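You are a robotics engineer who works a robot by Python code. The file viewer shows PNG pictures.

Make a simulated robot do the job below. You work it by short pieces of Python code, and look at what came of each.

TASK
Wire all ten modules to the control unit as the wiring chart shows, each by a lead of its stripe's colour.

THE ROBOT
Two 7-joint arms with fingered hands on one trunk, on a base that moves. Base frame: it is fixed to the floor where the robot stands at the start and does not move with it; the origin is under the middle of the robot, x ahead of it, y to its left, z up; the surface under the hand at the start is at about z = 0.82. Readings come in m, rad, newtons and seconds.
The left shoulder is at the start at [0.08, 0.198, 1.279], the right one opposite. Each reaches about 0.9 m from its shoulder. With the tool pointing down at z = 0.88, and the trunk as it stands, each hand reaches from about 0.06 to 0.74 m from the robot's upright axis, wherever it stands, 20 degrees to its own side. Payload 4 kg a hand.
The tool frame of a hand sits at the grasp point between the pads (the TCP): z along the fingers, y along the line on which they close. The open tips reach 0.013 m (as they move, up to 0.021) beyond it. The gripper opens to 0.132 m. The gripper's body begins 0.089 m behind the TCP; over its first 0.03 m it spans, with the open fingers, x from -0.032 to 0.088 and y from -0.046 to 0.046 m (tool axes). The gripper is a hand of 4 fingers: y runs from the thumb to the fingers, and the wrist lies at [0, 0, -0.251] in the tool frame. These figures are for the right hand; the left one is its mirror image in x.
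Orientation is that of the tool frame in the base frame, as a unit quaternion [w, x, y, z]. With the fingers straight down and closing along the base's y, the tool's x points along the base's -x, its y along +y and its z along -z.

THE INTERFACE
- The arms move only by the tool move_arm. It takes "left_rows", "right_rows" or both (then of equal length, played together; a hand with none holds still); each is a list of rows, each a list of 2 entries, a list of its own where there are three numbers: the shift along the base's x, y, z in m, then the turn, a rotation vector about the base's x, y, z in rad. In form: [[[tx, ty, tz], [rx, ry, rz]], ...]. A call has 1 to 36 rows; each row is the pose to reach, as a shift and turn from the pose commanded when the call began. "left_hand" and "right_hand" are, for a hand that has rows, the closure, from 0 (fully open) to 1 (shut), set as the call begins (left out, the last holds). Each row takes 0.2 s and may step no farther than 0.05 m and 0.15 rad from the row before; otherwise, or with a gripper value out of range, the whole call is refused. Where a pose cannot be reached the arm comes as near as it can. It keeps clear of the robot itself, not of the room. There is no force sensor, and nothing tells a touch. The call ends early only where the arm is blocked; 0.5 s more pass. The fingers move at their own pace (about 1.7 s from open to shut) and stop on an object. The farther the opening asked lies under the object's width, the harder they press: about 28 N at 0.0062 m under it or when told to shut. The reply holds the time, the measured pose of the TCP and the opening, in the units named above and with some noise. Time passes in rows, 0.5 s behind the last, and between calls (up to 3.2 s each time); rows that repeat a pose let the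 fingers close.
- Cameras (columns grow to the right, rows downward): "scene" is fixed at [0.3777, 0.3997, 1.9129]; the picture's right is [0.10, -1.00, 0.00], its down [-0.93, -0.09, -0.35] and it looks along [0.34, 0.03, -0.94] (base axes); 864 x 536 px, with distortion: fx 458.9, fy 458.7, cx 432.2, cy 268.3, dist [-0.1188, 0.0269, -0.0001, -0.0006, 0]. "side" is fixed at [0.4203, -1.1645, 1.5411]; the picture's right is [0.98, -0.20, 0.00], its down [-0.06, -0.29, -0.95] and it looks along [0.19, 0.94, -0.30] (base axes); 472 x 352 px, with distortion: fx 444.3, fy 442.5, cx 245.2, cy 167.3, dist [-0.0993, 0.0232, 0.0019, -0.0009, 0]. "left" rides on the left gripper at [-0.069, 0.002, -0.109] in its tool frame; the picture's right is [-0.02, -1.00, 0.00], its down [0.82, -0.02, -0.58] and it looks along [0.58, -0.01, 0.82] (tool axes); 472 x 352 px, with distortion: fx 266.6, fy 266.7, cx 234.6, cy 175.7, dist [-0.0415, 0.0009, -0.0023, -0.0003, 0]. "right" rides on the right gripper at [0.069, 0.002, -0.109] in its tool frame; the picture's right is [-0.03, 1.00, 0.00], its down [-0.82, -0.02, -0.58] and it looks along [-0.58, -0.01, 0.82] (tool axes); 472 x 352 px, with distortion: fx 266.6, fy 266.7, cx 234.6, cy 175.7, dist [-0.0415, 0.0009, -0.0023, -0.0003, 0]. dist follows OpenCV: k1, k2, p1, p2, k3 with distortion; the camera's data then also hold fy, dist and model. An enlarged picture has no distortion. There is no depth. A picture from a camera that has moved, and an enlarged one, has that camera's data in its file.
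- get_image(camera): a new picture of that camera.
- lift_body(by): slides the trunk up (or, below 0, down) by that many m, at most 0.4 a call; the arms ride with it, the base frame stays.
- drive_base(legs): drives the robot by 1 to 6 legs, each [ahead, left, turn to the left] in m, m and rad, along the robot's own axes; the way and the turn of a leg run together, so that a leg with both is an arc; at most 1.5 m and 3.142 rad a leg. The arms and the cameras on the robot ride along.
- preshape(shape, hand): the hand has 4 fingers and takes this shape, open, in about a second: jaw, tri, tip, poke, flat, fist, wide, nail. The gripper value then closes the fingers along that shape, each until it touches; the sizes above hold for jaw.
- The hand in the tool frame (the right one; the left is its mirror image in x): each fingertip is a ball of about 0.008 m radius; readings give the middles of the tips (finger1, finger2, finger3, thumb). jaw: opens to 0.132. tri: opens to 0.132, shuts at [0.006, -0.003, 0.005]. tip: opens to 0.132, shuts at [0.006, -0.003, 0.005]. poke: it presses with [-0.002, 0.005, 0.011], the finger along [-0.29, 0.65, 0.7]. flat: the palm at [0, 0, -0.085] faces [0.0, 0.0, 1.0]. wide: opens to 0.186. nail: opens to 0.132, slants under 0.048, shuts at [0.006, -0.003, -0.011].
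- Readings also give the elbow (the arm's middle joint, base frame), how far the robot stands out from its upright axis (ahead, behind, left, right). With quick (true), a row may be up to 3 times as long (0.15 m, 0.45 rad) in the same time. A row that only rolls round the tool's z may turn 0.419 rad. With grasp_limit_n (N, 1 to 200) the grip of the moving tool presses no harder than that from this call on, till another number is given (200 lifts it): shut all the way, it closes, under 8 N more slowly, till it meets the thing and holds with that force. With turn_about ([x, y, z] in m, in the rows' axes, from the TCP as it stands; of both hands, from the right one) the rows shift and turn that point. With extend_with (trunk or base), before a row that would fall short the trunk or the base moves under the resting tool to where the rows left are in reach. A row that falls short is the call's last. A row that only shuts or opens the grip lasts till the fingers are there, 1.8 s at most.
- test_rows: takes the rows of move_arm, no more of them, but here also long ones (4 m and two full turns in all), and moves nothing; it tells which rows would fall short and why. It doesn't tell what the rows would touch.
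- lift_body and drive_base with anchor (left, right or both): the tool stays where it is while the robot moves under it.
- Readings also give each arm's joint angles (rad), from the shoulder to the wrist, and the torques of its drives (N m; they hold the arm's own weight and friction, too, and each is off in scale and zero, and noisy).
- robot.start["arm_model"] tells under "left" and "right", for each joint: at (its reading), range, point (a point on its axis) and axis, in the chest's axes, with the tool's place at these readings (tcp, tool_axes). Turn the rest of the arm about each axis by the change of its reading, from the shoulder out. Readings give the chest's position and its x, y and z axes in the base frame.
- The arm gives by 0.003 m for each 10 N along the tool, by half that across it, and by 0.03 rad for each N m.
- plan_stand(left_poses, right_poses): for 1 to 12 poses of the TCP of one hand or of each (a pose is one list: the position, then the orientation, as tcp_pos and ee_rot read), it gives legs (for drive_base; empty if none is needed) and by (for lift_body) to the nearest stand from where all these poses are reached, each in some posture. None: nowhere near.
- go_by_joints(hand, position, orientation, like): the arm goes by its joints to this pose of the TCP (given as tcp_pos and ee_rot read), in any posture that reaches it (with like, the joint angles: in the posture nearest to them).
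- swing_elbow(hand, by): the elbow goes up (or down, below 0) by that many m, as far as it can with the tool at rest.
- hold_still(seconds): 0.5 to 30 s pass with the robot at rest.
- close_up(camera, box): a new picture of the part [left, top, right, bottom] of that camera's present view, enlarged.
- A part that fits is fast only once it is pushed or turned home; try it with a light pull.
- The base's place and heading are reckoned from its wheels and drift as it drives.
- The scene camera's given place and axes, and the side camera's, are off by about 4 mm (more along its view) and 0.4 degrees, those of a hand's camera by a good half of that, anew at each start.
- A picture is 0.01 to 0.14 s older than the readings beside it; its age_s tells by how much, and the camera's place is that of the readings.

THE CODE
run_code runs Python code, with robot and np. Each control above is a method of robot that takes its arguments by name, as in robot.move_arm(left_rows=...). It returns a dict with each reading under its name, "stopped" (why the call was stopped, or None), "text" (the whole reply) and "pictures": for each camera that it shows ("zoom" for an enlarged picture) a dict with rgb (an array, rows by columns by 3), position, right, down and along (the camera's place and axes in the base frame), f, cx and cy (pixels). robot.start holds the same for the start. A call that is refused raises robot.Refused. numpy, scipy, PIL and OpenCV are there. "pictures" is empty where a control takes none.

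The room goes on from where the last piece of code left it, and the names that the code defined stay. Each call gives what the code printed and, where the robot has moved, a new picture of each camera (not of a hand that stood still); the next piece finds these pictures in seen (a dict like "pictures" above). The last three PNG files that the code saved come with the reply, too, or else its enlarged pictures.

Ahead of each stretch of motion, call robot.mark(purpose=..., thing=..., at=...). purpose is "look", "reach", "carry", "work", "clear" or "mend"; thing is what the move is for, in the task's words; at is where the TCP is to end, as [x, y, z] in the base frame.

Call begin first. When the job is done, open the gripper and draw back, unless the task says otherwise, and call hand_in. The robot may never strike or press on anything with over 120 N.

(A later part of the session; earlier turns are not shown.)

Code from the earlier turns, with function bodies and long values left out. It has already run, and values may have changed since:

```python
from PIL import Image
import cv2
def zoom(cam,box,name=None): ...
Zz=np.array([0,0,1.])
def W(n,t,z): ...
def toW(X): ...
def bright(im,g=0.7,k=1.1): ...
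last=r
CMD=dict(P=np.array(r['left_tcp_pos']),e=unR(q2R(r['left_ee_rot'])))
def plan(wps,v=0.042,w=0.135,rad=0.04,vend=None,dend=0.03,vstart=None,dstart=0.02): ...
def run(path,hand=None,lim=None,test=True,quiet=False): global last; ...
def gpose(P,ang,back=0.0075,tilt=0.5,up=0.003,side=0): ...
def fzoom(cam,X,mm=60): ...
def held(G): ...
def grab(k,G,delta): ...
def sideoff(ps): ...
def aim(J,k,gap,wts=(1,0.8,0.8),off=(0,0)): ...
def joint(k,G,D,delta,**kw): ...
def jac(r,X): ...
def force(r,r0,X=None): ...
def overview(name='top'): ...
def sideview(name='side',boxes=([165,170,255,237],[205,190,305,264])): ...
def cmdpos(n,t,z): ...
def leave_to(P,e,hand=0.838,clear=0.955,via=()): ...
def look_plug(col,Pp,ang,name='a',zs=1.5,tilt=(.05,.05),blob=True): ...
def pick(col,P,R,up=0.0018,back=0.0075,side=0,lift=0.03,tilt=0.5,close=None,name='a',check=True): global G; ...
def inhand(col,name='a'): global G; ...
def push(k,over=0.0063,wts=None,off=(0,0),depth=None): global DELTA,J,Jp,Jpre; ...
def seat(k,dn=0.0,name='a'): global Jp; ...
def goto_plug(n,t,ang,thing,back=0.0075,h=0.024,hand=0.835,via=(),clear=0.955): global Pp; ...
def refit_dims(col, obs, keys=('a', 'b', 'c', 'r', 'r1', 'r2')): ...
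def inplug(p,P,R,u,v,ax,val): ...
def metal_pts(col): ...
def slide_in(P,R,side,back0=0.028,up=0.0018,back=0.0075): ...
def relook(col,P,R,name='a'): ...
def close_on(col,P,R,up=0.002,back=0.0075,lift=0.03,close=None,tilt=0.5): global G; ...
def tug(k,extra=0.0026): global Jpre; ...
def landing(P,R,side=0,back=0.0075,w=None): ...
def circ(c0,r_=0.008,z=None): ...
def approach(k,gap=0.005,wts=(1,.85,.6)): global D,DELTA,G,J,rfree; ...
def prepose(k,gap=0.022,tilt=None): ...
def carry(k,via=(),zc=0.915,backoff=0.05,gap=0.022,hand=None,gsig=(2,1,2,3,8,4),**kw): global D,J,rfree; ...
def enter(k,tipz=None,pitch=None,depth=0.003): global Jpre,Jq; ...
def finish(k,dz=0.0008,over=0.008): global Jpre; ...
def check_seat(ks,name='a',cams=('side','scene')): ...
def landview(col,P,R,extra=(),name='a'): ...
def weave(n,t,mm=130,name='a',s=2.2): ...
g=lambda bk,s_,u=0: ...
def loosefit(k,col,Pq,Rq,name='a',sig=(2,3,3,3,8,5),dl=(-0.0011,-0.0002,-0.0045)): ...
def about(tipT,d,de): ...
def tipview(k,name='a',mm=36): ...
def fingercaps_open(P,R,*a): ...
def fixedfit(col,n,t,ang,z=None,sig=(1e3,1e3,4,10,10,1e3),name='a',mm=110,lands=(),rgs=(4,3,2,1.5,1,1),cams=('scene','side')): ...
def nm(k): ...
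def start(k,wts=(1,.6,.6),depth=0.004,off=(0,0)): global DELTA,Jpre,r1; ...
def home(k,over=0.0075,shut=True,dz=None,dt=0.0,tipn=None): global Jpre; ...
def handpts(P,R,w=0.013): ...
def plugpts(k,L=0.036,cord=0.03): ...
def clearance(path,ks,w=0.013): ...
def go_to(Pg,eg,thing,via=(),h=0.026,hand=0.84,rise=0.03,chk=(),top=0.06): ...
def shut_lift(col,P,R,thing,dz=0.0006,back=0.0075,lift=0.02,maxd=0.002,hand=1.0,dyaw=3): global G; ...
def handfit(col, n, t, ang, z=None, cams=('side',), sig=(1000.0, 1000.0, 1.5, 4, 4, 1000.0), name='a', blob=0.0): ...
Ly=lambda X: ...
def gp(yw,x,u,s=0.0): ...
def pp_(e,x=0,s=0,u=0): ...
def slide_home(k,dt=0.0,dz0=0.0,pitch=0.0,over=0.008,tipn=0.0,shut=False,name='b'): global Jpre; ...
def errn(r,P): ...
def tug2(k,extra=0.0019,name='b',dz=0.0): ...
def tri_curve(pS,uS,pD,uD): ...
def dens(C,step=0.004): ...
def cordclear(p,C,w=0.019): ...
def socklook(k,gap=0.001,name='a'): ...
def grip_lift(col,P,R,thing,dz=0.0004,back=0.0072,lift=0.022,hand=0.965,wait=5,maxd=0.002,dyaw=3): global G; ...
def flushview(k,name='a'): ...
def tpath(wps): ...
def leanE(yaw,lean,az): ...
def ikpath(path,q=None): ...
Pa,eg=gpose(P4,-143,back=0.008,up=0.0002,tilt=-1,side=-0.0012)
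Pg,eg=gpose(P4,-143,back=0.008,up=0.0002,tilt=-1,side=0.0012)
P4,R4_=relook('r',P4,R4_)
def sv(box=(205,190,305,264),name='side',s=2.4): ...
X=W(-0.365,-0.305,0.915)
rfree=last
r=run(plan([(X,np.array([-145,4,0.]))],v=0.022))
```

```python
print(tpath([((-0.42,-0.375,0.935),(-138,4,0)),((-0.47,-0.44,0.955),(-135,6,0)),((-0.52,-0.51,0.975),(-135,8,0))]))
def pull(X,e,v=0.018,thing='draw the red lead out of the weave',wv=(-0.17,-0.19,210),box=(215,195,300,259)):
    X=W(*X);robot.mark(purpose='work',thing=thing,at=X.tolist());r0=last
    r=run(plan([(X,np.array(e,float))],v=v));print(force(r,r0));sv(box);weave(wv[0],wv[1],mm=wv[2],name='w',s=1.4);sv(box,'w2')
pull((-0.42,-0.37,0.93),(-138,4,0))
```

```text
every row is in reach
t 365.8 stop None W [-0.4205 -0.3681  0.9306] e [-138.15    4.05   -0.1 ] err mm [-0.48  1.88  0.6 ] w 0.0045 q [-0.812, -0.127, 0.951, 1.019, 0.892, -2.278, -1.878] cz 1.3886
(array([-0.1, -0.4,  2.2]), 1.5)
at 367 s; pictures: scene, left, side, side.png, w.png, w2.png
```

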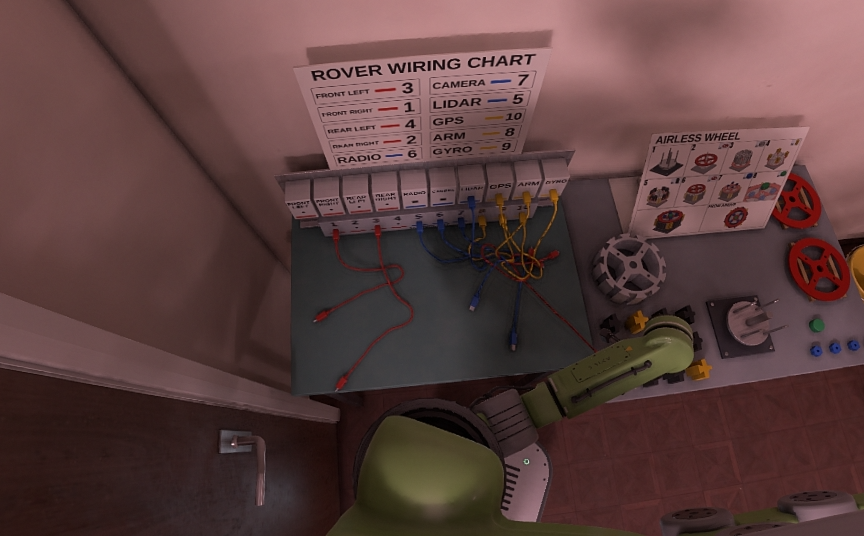

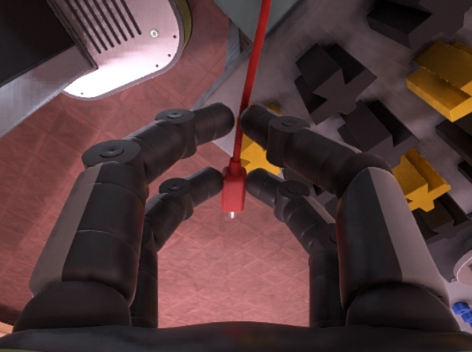

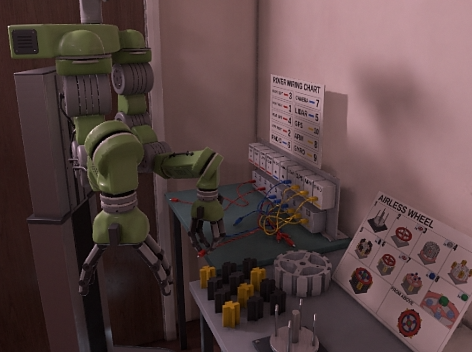

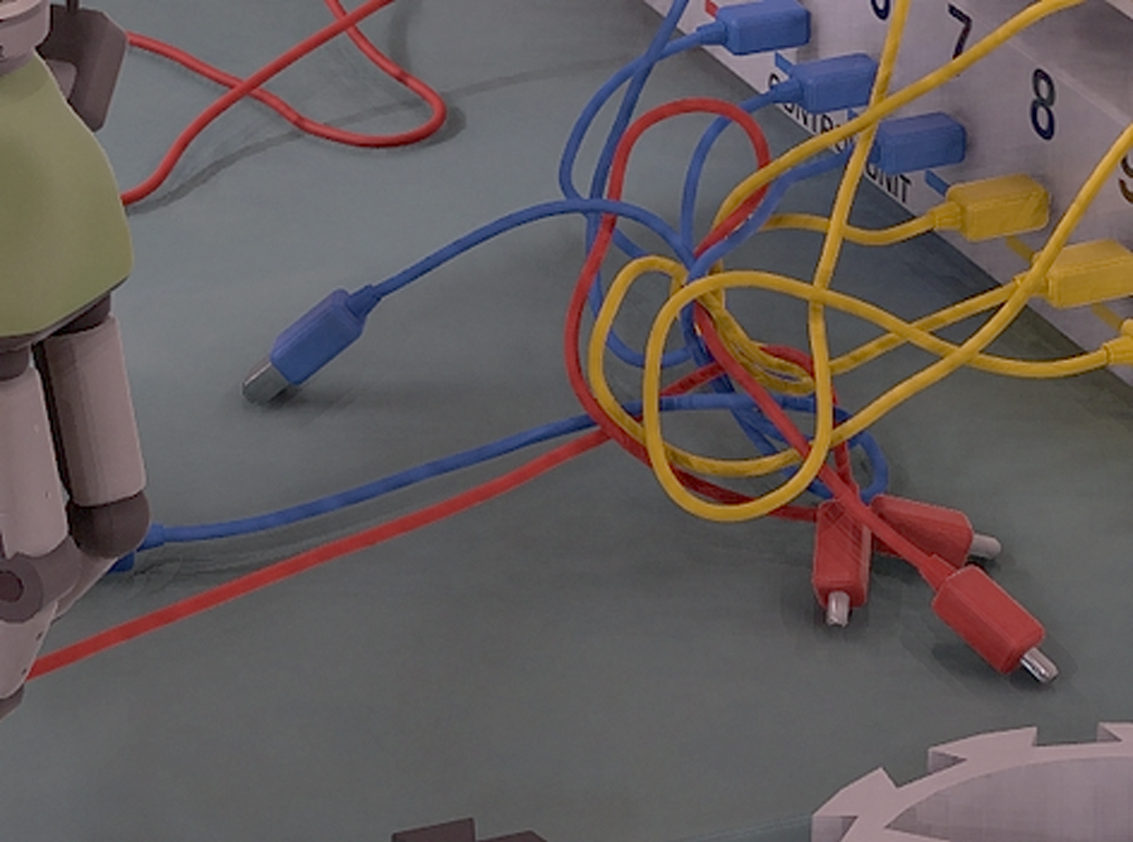

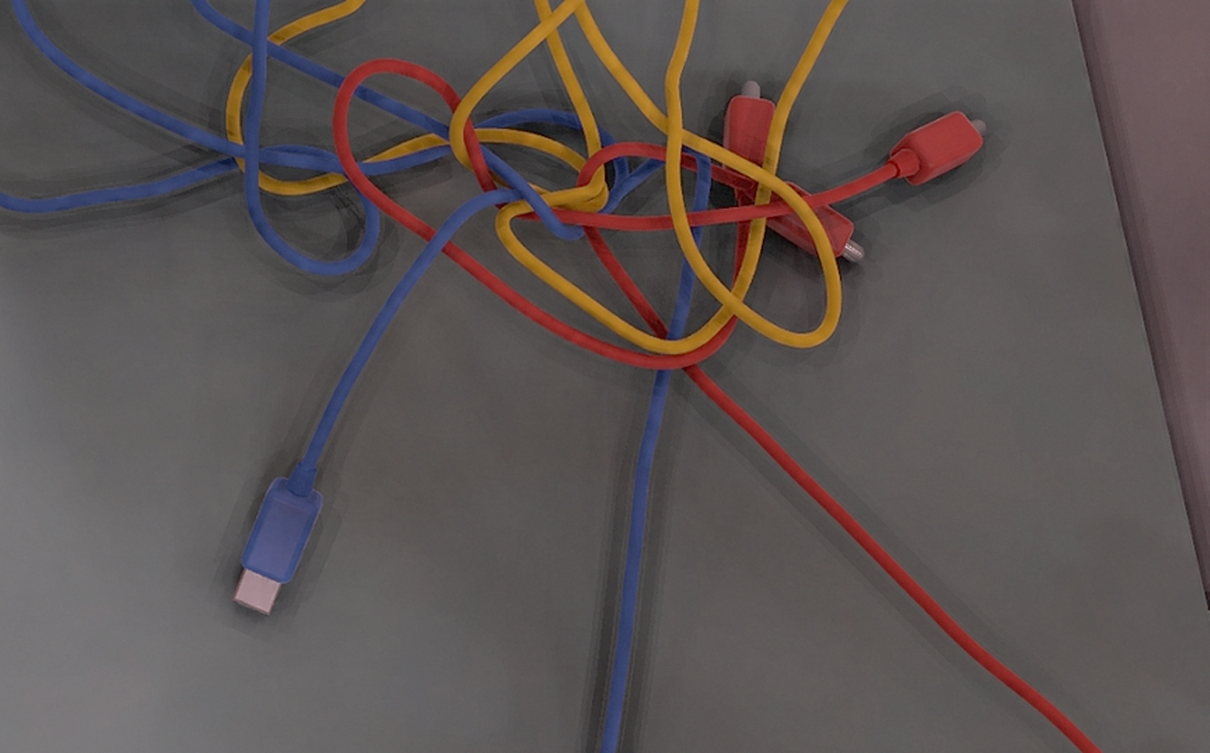

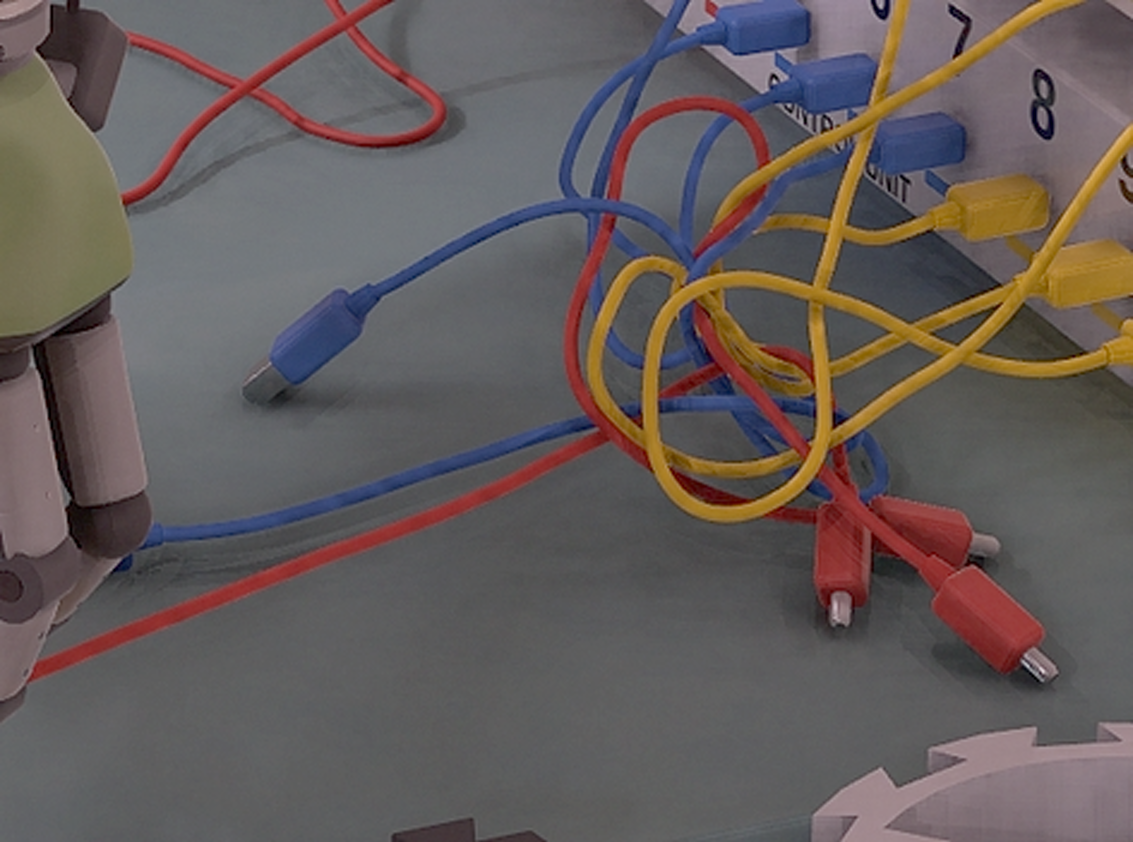

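```python
X=W(-0.125,-0.215,0.85)
b=fzoom('side',X,90);Image.fromarray(cv2.resize(bright(b['rgb'],.55),None,fx=2.6,fy=2.6,interpolation=cv2.INTER_CUBIC)).save('b.png')
b=fzoom('scene',X,90);Image.fromarray(cv2.resize(bright(b['rgb'],.55),None,fx=1.6,fy=1.6,interpolation=cv2.INTER_CUBIC)).save('c.png')
check_seat([5,6,7,8,9,10,'LIDAR','GPS','ARM','GYRO'],None);print(last['left_fingertips'])
```

```text
5 front gap mm -0.14 t,z [ 0.  -0.1] [-0.1 -0.2  0.2] 0.15 161 0.12
6 front gap mm 0.29 t,z [-0.8  0.1] [ 1.8 -0.3 -1.6] 0.27 158 0.13
7 front gap mm 0.14 t,z [-0.8  0.4] [ 0.8 -2.2 -1.6] 0.27 160 0.12
8 front gap mm 0.2 t,z [-0.6  0. ] [2.3 0.2 0.1] 0.21 163 0.11
9 front gap mm 0.22 t,z [-0.4  0.1] [ 1.5  0.3 -0.3] 0.28 151 0.13
10 front gap mm -0.2 t,z [0.2 0.3] [-0.2 -0.6 -0.5] 0.17 154 0.12
LIDAR front gap mm -0.11 t,z [-0.   0.1] [-0.7 -0.8 -2. ] 0.21 171 0.11
GPS front gap mm -0.14 t,z [-0.1 -0.2] [-0.   0.6 -1. ] 0.19 172 0.1
ARM front gap mm -0.18 t,z [-0.   0.1] [-0.3 -0.1 -0.8] 0.23 169 0.1
GYRO front gap mm -0.13 t,z [0.1 0.3] [-0.  -1.  -0.6] 0.2 169 0.1
[[-0.0179, 0.0028, 0.0038], [0.0178, 0.0123, 0.0047], [0.0187, -0.0118, 0.0058], [-0.0176, -0.0078, 0.0036]]
at 367 s; pictures: b.png, c.png
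```

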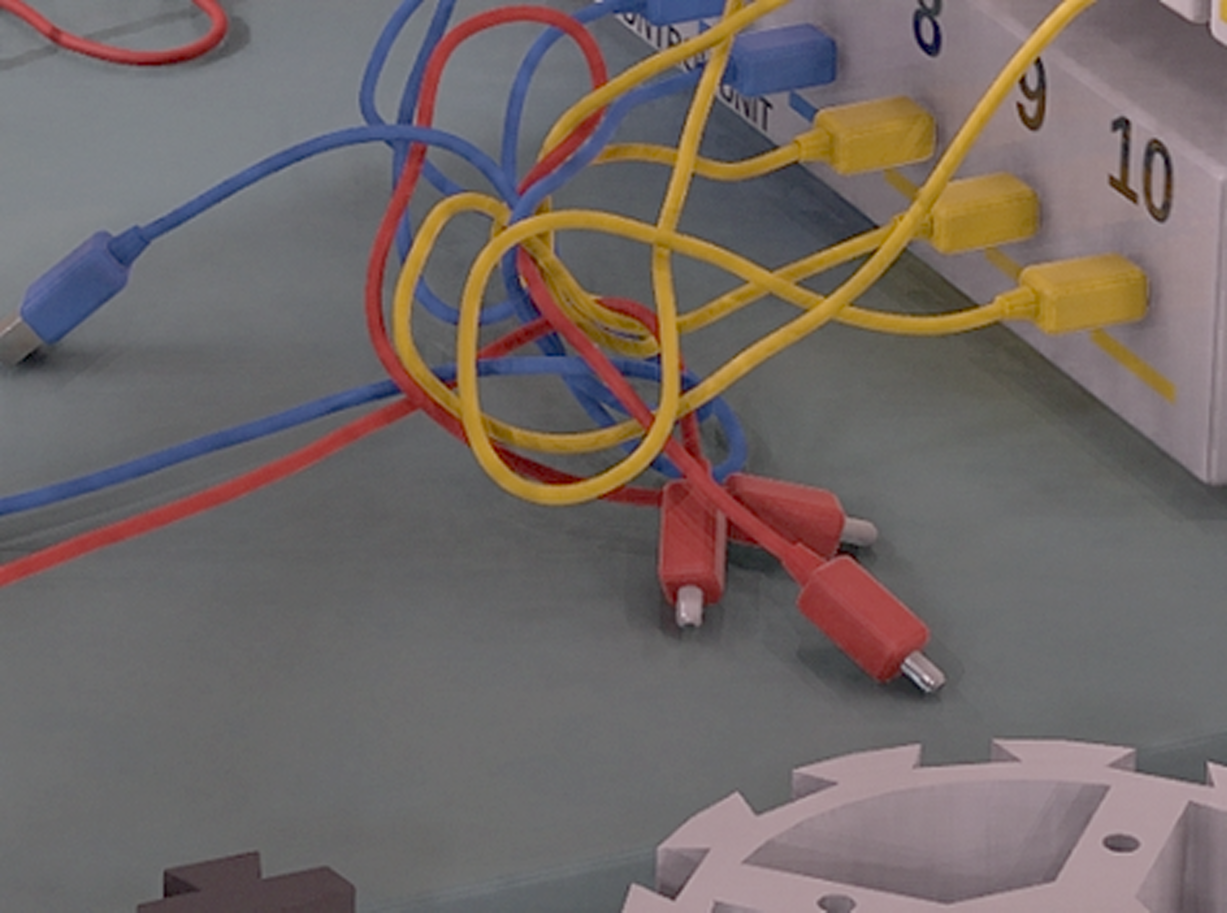

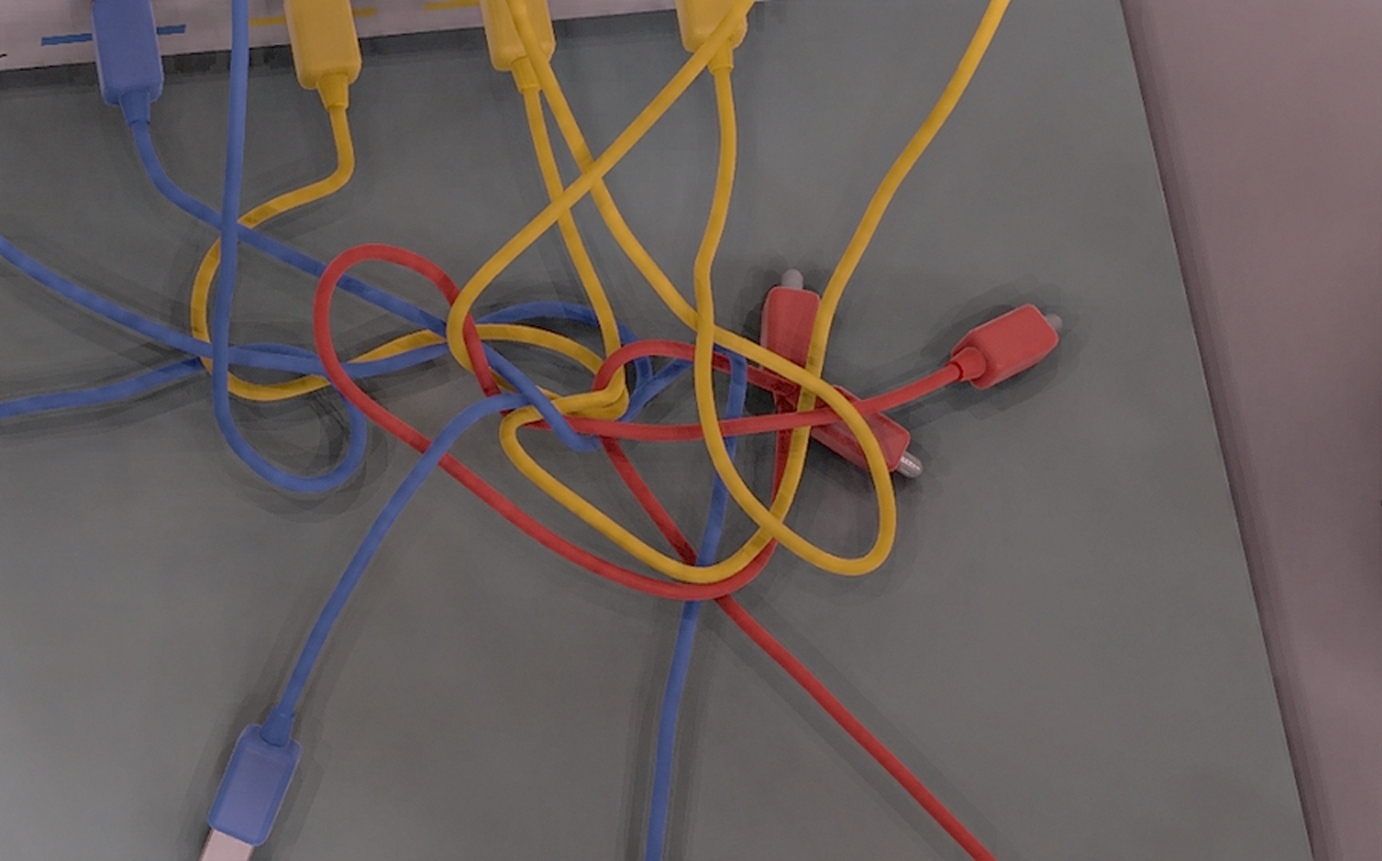

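```python
def pull(X,e,v=0.014,thing='draw the red lead out of the weave',c=(-0.135,-0.19,0.86),mm=120):
    X=W(*X);robot.mark(purpose='work',thing=thing,at=X.tolist());r0=last
    r=run(plan([(X,np.array(e,float))],v=v));print(force(r,r0),[t[1] for t in r['left_fingertips']]);peek(c,mm)
def peek(c,mm=120):
    X=W(*c);b=fzoom('side',X,mm);Image.fromarray(cv2.resize(bright(b['rgb'],.55),None,fx=2.3,fy=2.3,interpolation=cv2.INTER_CUBIC)).save('b.png')
    b=fzoom('scene',X,mm);Image.fromarray(cv2.resize(bright(b['rgb'],.55),None,fx=1.4,fy=1.4,interpolation=cv2.INTER_CUBIC)).save('c.png')
pull((-0.447,-0.40,0.942),(-138,6,0))
```

```text
t 368.2 stop None W [-0.4474 -0.3979  0.9426] e [-138.26    5.89    0.01] err mm [-0.44  2.08  0.6 ] w 0.0031 q [-0.871, -0.052, 0.944, 0.958, 0.908, -2.257, -1.826] cz 1.3886
(array([-0.8,  0.3,  1.4]), 1.4) [0.0084, 0.0119, -0.0118, -0.0089]
at 368 s; pictures: scene, left, side, b.png, c.png
```

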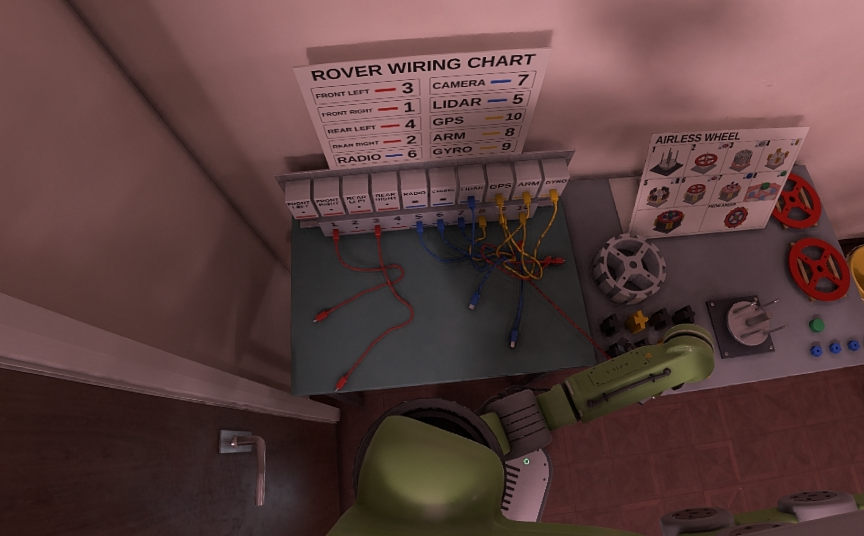

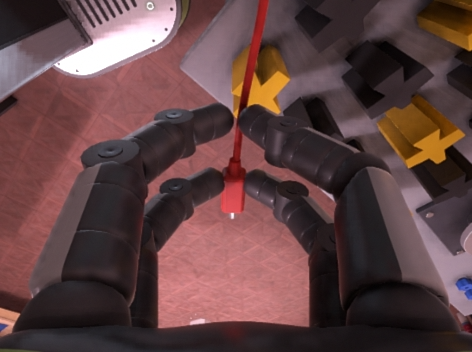

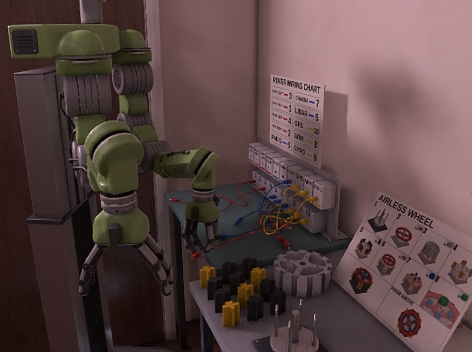

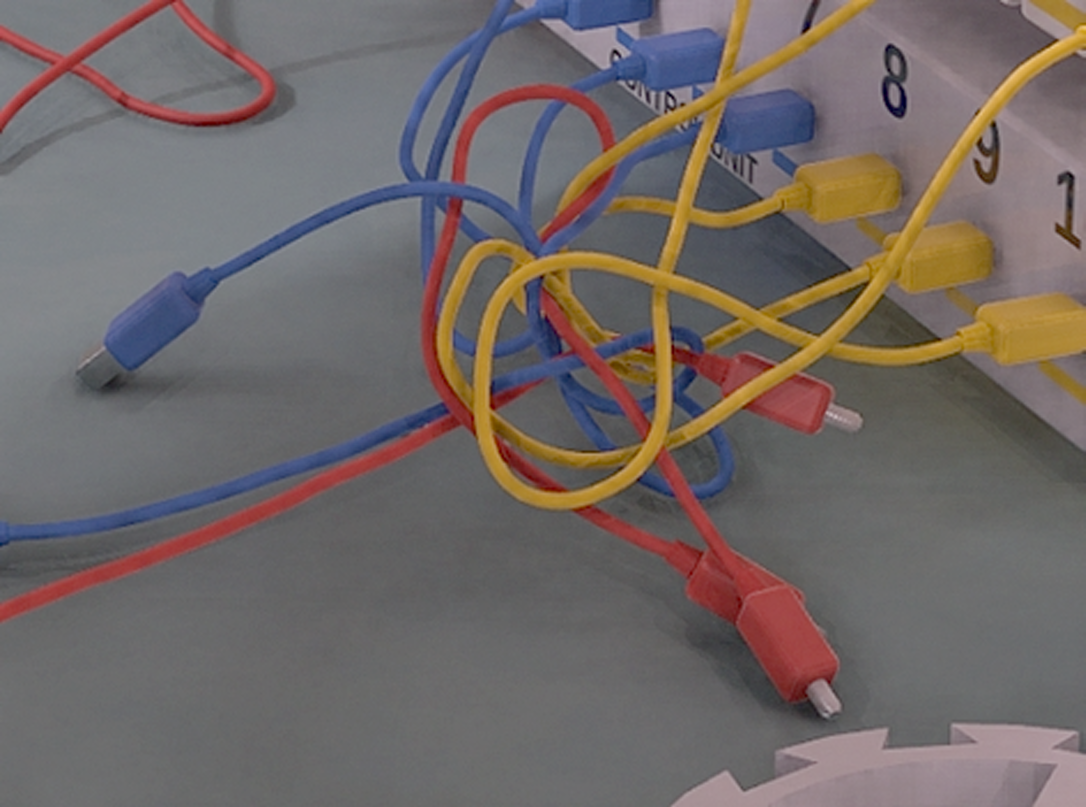

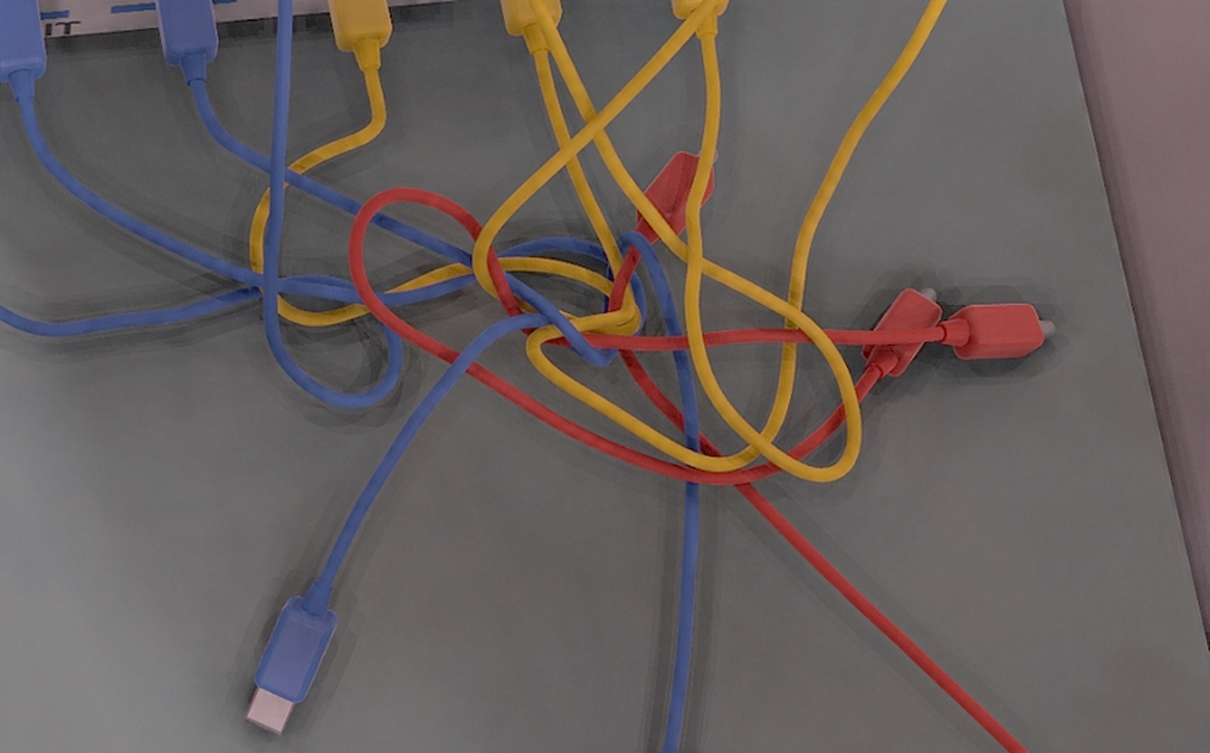

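```python
pull((-0.474,-0.429,0.952),(-136,7,0),v=0.012)
```

```text
t 370.1 stop None W [-0.4727 -0.4254  0.9508] e [-136.14    6.97   -0.28] err mm [ 1.29  3.59 -1.2 ] w 0.0021 q [-0.932, 0.033, 0.923, 0.887, 0.895, -2.224, -1.747] cz 1.3891
(array([-4.1, -3.1,  0.6]), 1.1) [0.0084, 0.0119, -0.0118, -0.0092]
at 371 s; pictures: scene, left, side, b.png, c.png
```

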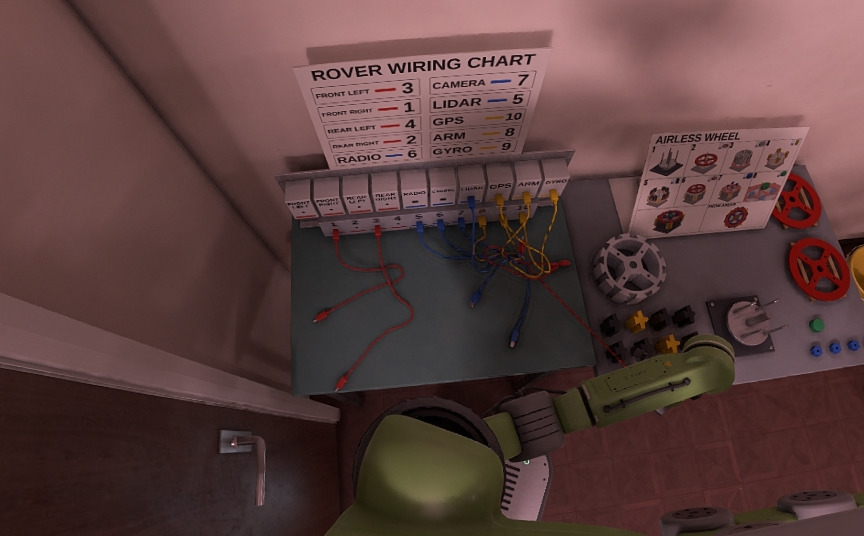

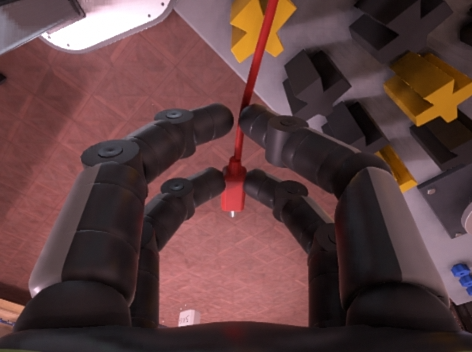

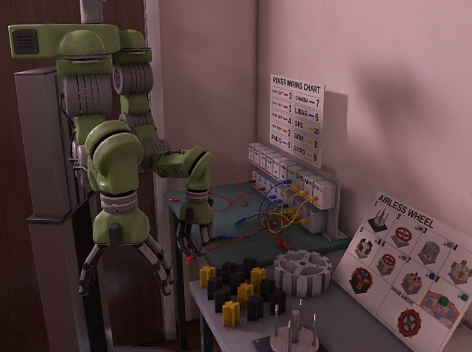

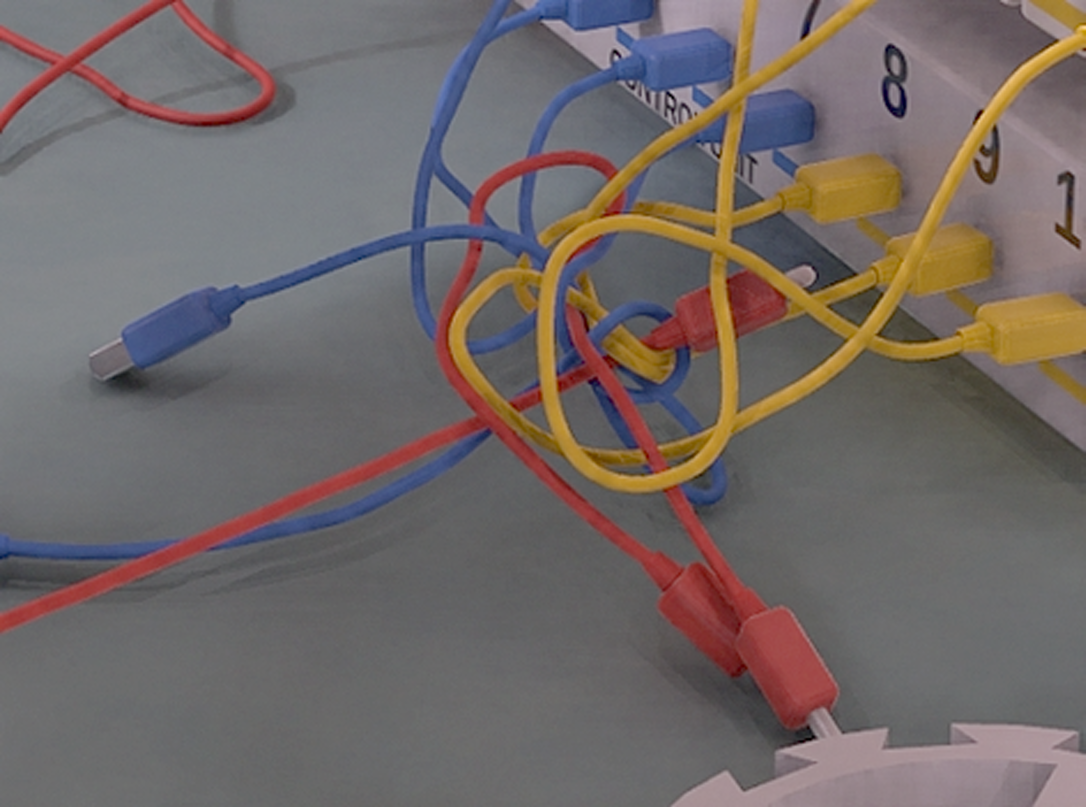

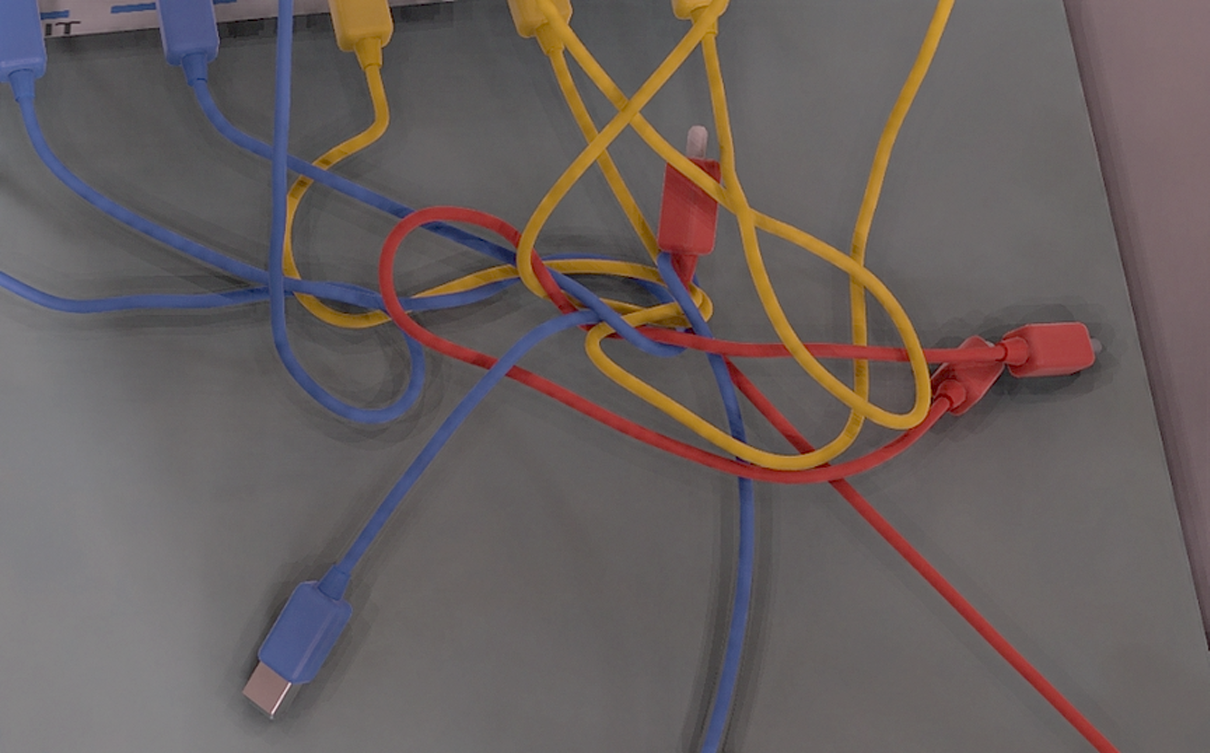

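```python
check_seat([6,7,8,9,'ARM','GYRO'],None)
X=W(-0.115,-0.19,0.875)
b=fzoom('side',X,50);Image.fromarray(cv2.resize(bright(b['rgb'],.5),None,fx=3,fy=3,interpolation=cv2.INTER_CUBIC)).save('b.png')
b=fzoom('scene',X,50); Image.fromarray(cv2.resize(bright(b['rgb'],.5),None,fx=1.8,fy=1.8,interpolation=cv2.INTER_CUBIC)).save('c.png')
```

```text
6 front gap mm 0.14 t,z [-0.9  0. ] [ 2.  -0.5 -1.8] 0.21 160 0.13
7 front gap mm 0.14 t,z [-1.   0.2] [ 1.8  0.6 -1.8] 0.28 153 0.13
8 front gap mm 0.17 t,z [-0.9  0. ] [3.2 0.1 0.1] 0.22 161 0.11
9 front gap mm 0.83 t,z [-2.3  0.4] [ 7.8 -0.8 -0.2] 0.3 144 0.13
ARM front gap mm -0.18 t,z [-0.1  0.2] [-0.1 -0.3 -0.7] 0.22 168 0.1
GYRO front gap mm -0.12 t,z [-0.   0.2] [ 0.2 -0.5 -0.6] 0.2 168 0.1
at 380 s; pictures: b.png, c.png
```

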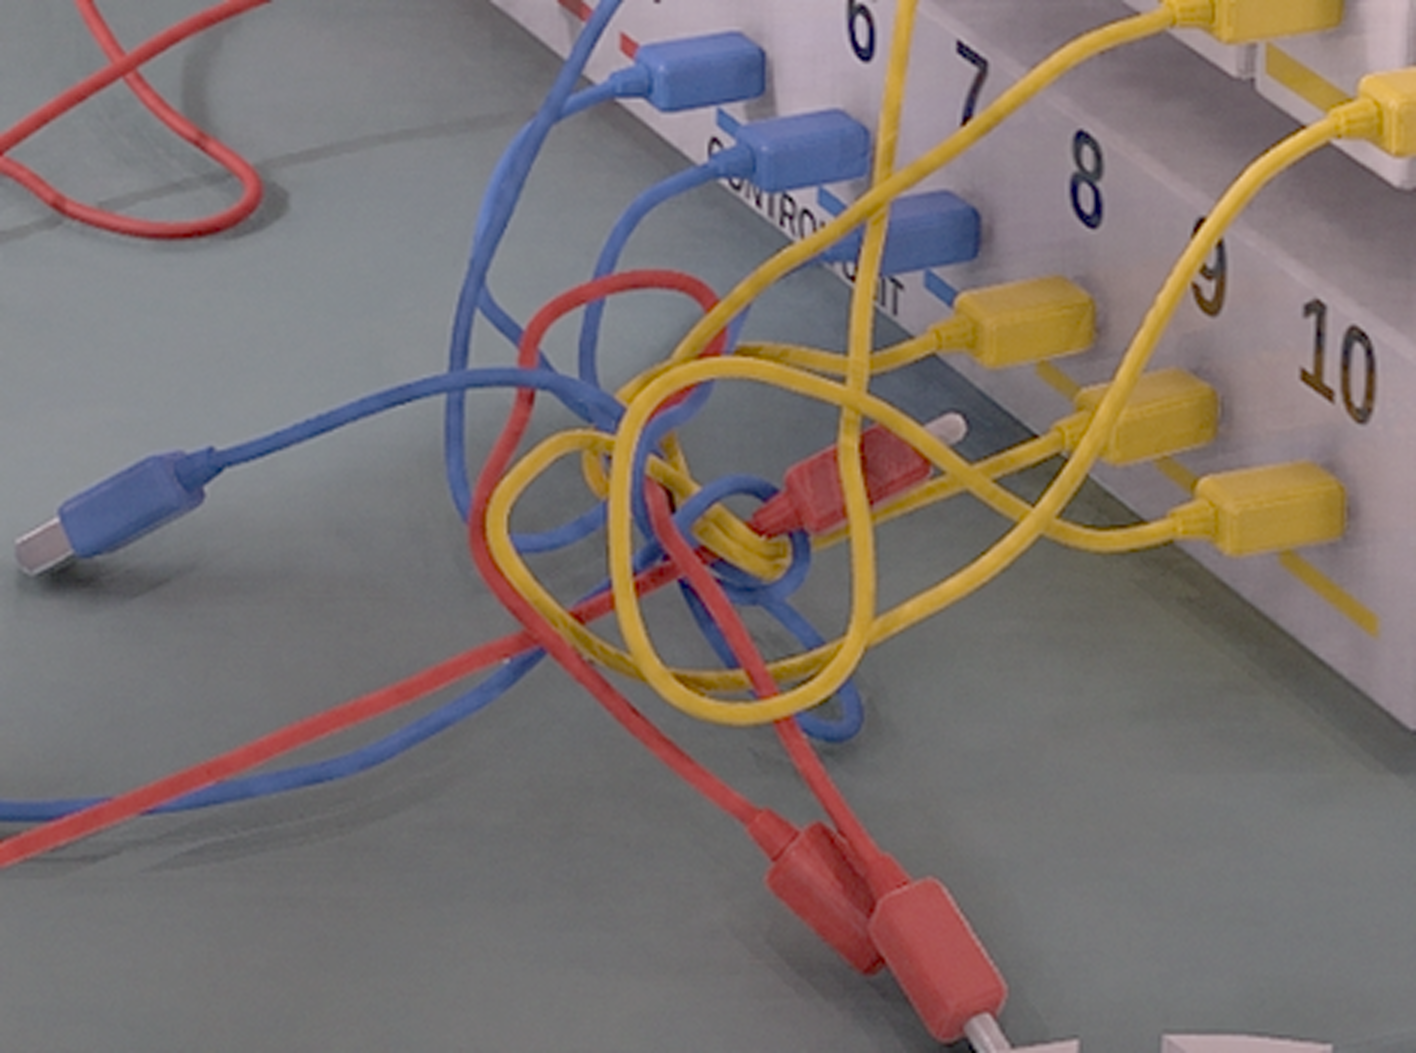

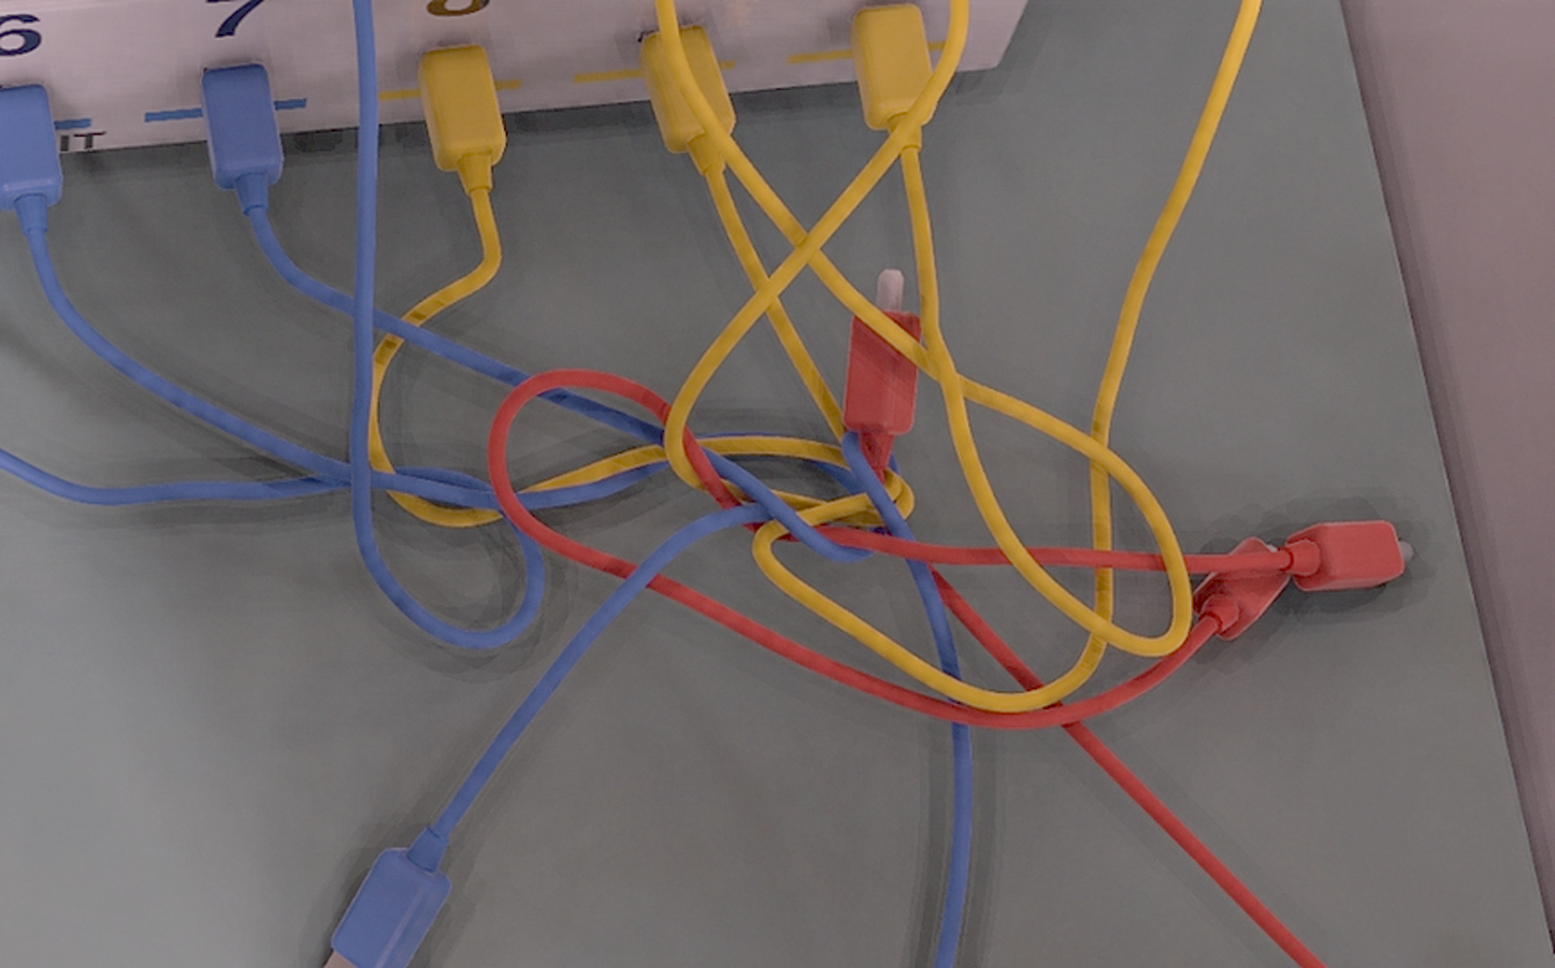

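```python
K=np.array([-0.115,-0.185])
def at(az,r,z): return (K[0]+r*np.cos(np.radians(az)),K[1]+r*np.sin(np.radians(az)),z)
print(toW(CMD['P'])[:2]-K,np.linalg.norm(toW(CMD['P'])[:2]-K))
for az in (-160,-168,-175,-180):
  for z in (0.87,0.92):
    print(az,z,np.round(at(az,0.5,z),2),tpath([(at(-148,0.39,0.93),(-140,5,0)),(at(az,0.38,z),(max(az,-165),0,0)),(at(az,0.44,z),(max(az,-165),0,0)),(at(az,0.5,z),(max(az,-165),0,0)),(at(az,0.56,z),(max(az,-165),0,0))])[:170])
```

```text
[-0.359 -0.244] 0.4340702708087712
-160 0.87 [-0.58 -0.36  0.87] every row is in reach
-160 0.92 [-0.58 -0.36  0.92] left hand would fall short: row 5 (row 5: the arm would meet the other arm; short by 0.014 m and 0.0 rad; no clear posture reaches the last pose from here; it does with t
-168 0.87 [-0.6  -0.29  0.87] every row is in reach
-168 0.92 [-0.6  -0.29  0.92] left hand would fall short: row 5 (row 5: the arm would meet the other arm; short by 0.055 m and 0.0 rad; no clear posture reaches the last pose from here; it does with t
-175 0.87 [-0.61 -0.23  0.87] every row is in reach
-175 0.92 [-0.61 -0.23  0.92] left hand would fall short: row 5 (row 5: the arm would meet the other arm; short by 0.024 m and 0.0 rad; another posture of the arm reaches the last pose; with extend_wi
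-180 0.87 [-0.62 -0.19  0.87] every row is in reach
-180 0.92 [-0.62 -0.19  0.92] every row is in reach
at 383 s; pictures: scene, side
```

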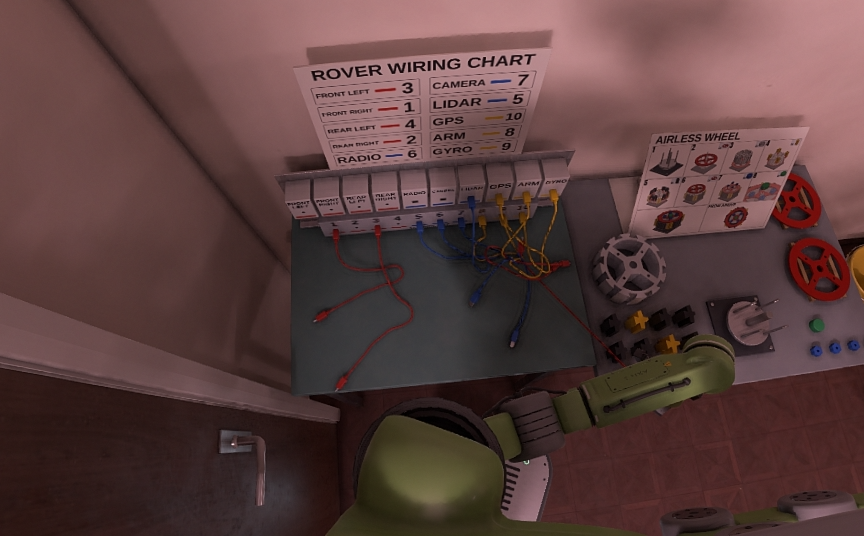

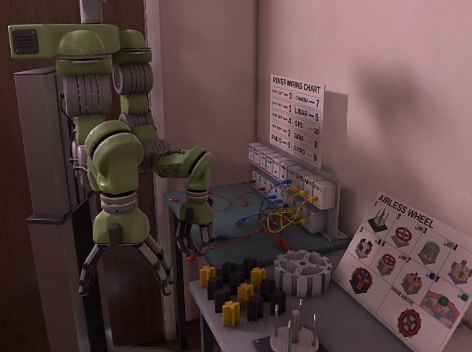

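```python
for az in (-188,-195,-205):
    print(az,np.round(at(az,0.5,0.88),2),tpath([(at(-148,0.39,0.93),(-140,5,0)),(at(-170,0.38,0.89),(-160,0,0)),(at(az,0.38,0.88),(-175,0,0)),(at(az,0.44,0.88),(-175,0,0)),(at(az,0.5,0.88),(-175,0,0)),(at(az,0.56,0.88),(-175,0,0))])[:170])
X=W(*at(-180,0.395,0.885));robot.mark(purpose='mend',thing='slacken the red lead that has caught in two yellow cords',at=X.tolist())
r=run(plan([(W(*at(-150,0.39,0.935)),np.array([-140,5,0.])),(W(*at(-165,0.39,0.905)),np.array([-157,2,0.])),(X,np.array([-175,1,0.]))],v=0.03));rfree=r;peek((-0.12,-0.18,0.865),90)
```

```text
-188 [-0.61 -0.12  0.88] every row is in reach
-195 [-0.6  -0.06  0.88] left hand would fall short: row 6 (row 6: joint 1 at its end (1 is at the shoulder); short by 0.026 m and 0.0 rad; no clear posture reaches the last pose from here; it do
-205 [-0.57  0.03  0.88] left hand would fall short: row 3, 6 (row 3: joint 7 at its end (1 is at the shoulder); short by 0.01 m and 0.017 rad; no clear posture reaches the last pose from here; i
t 389.7 stop None W [-0.5112 -0.1833  0.8862] e [-175.19    1.02   -0.14] err mm [-1.16  1.7   1.2 ] w 0.002 q [-0.981, -0.812, 0.93, 1.656, 0.81, -2.222, -2.402] cz 1.3892
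at 391 s; pictures: scene, left, side, b.png, c.png
```

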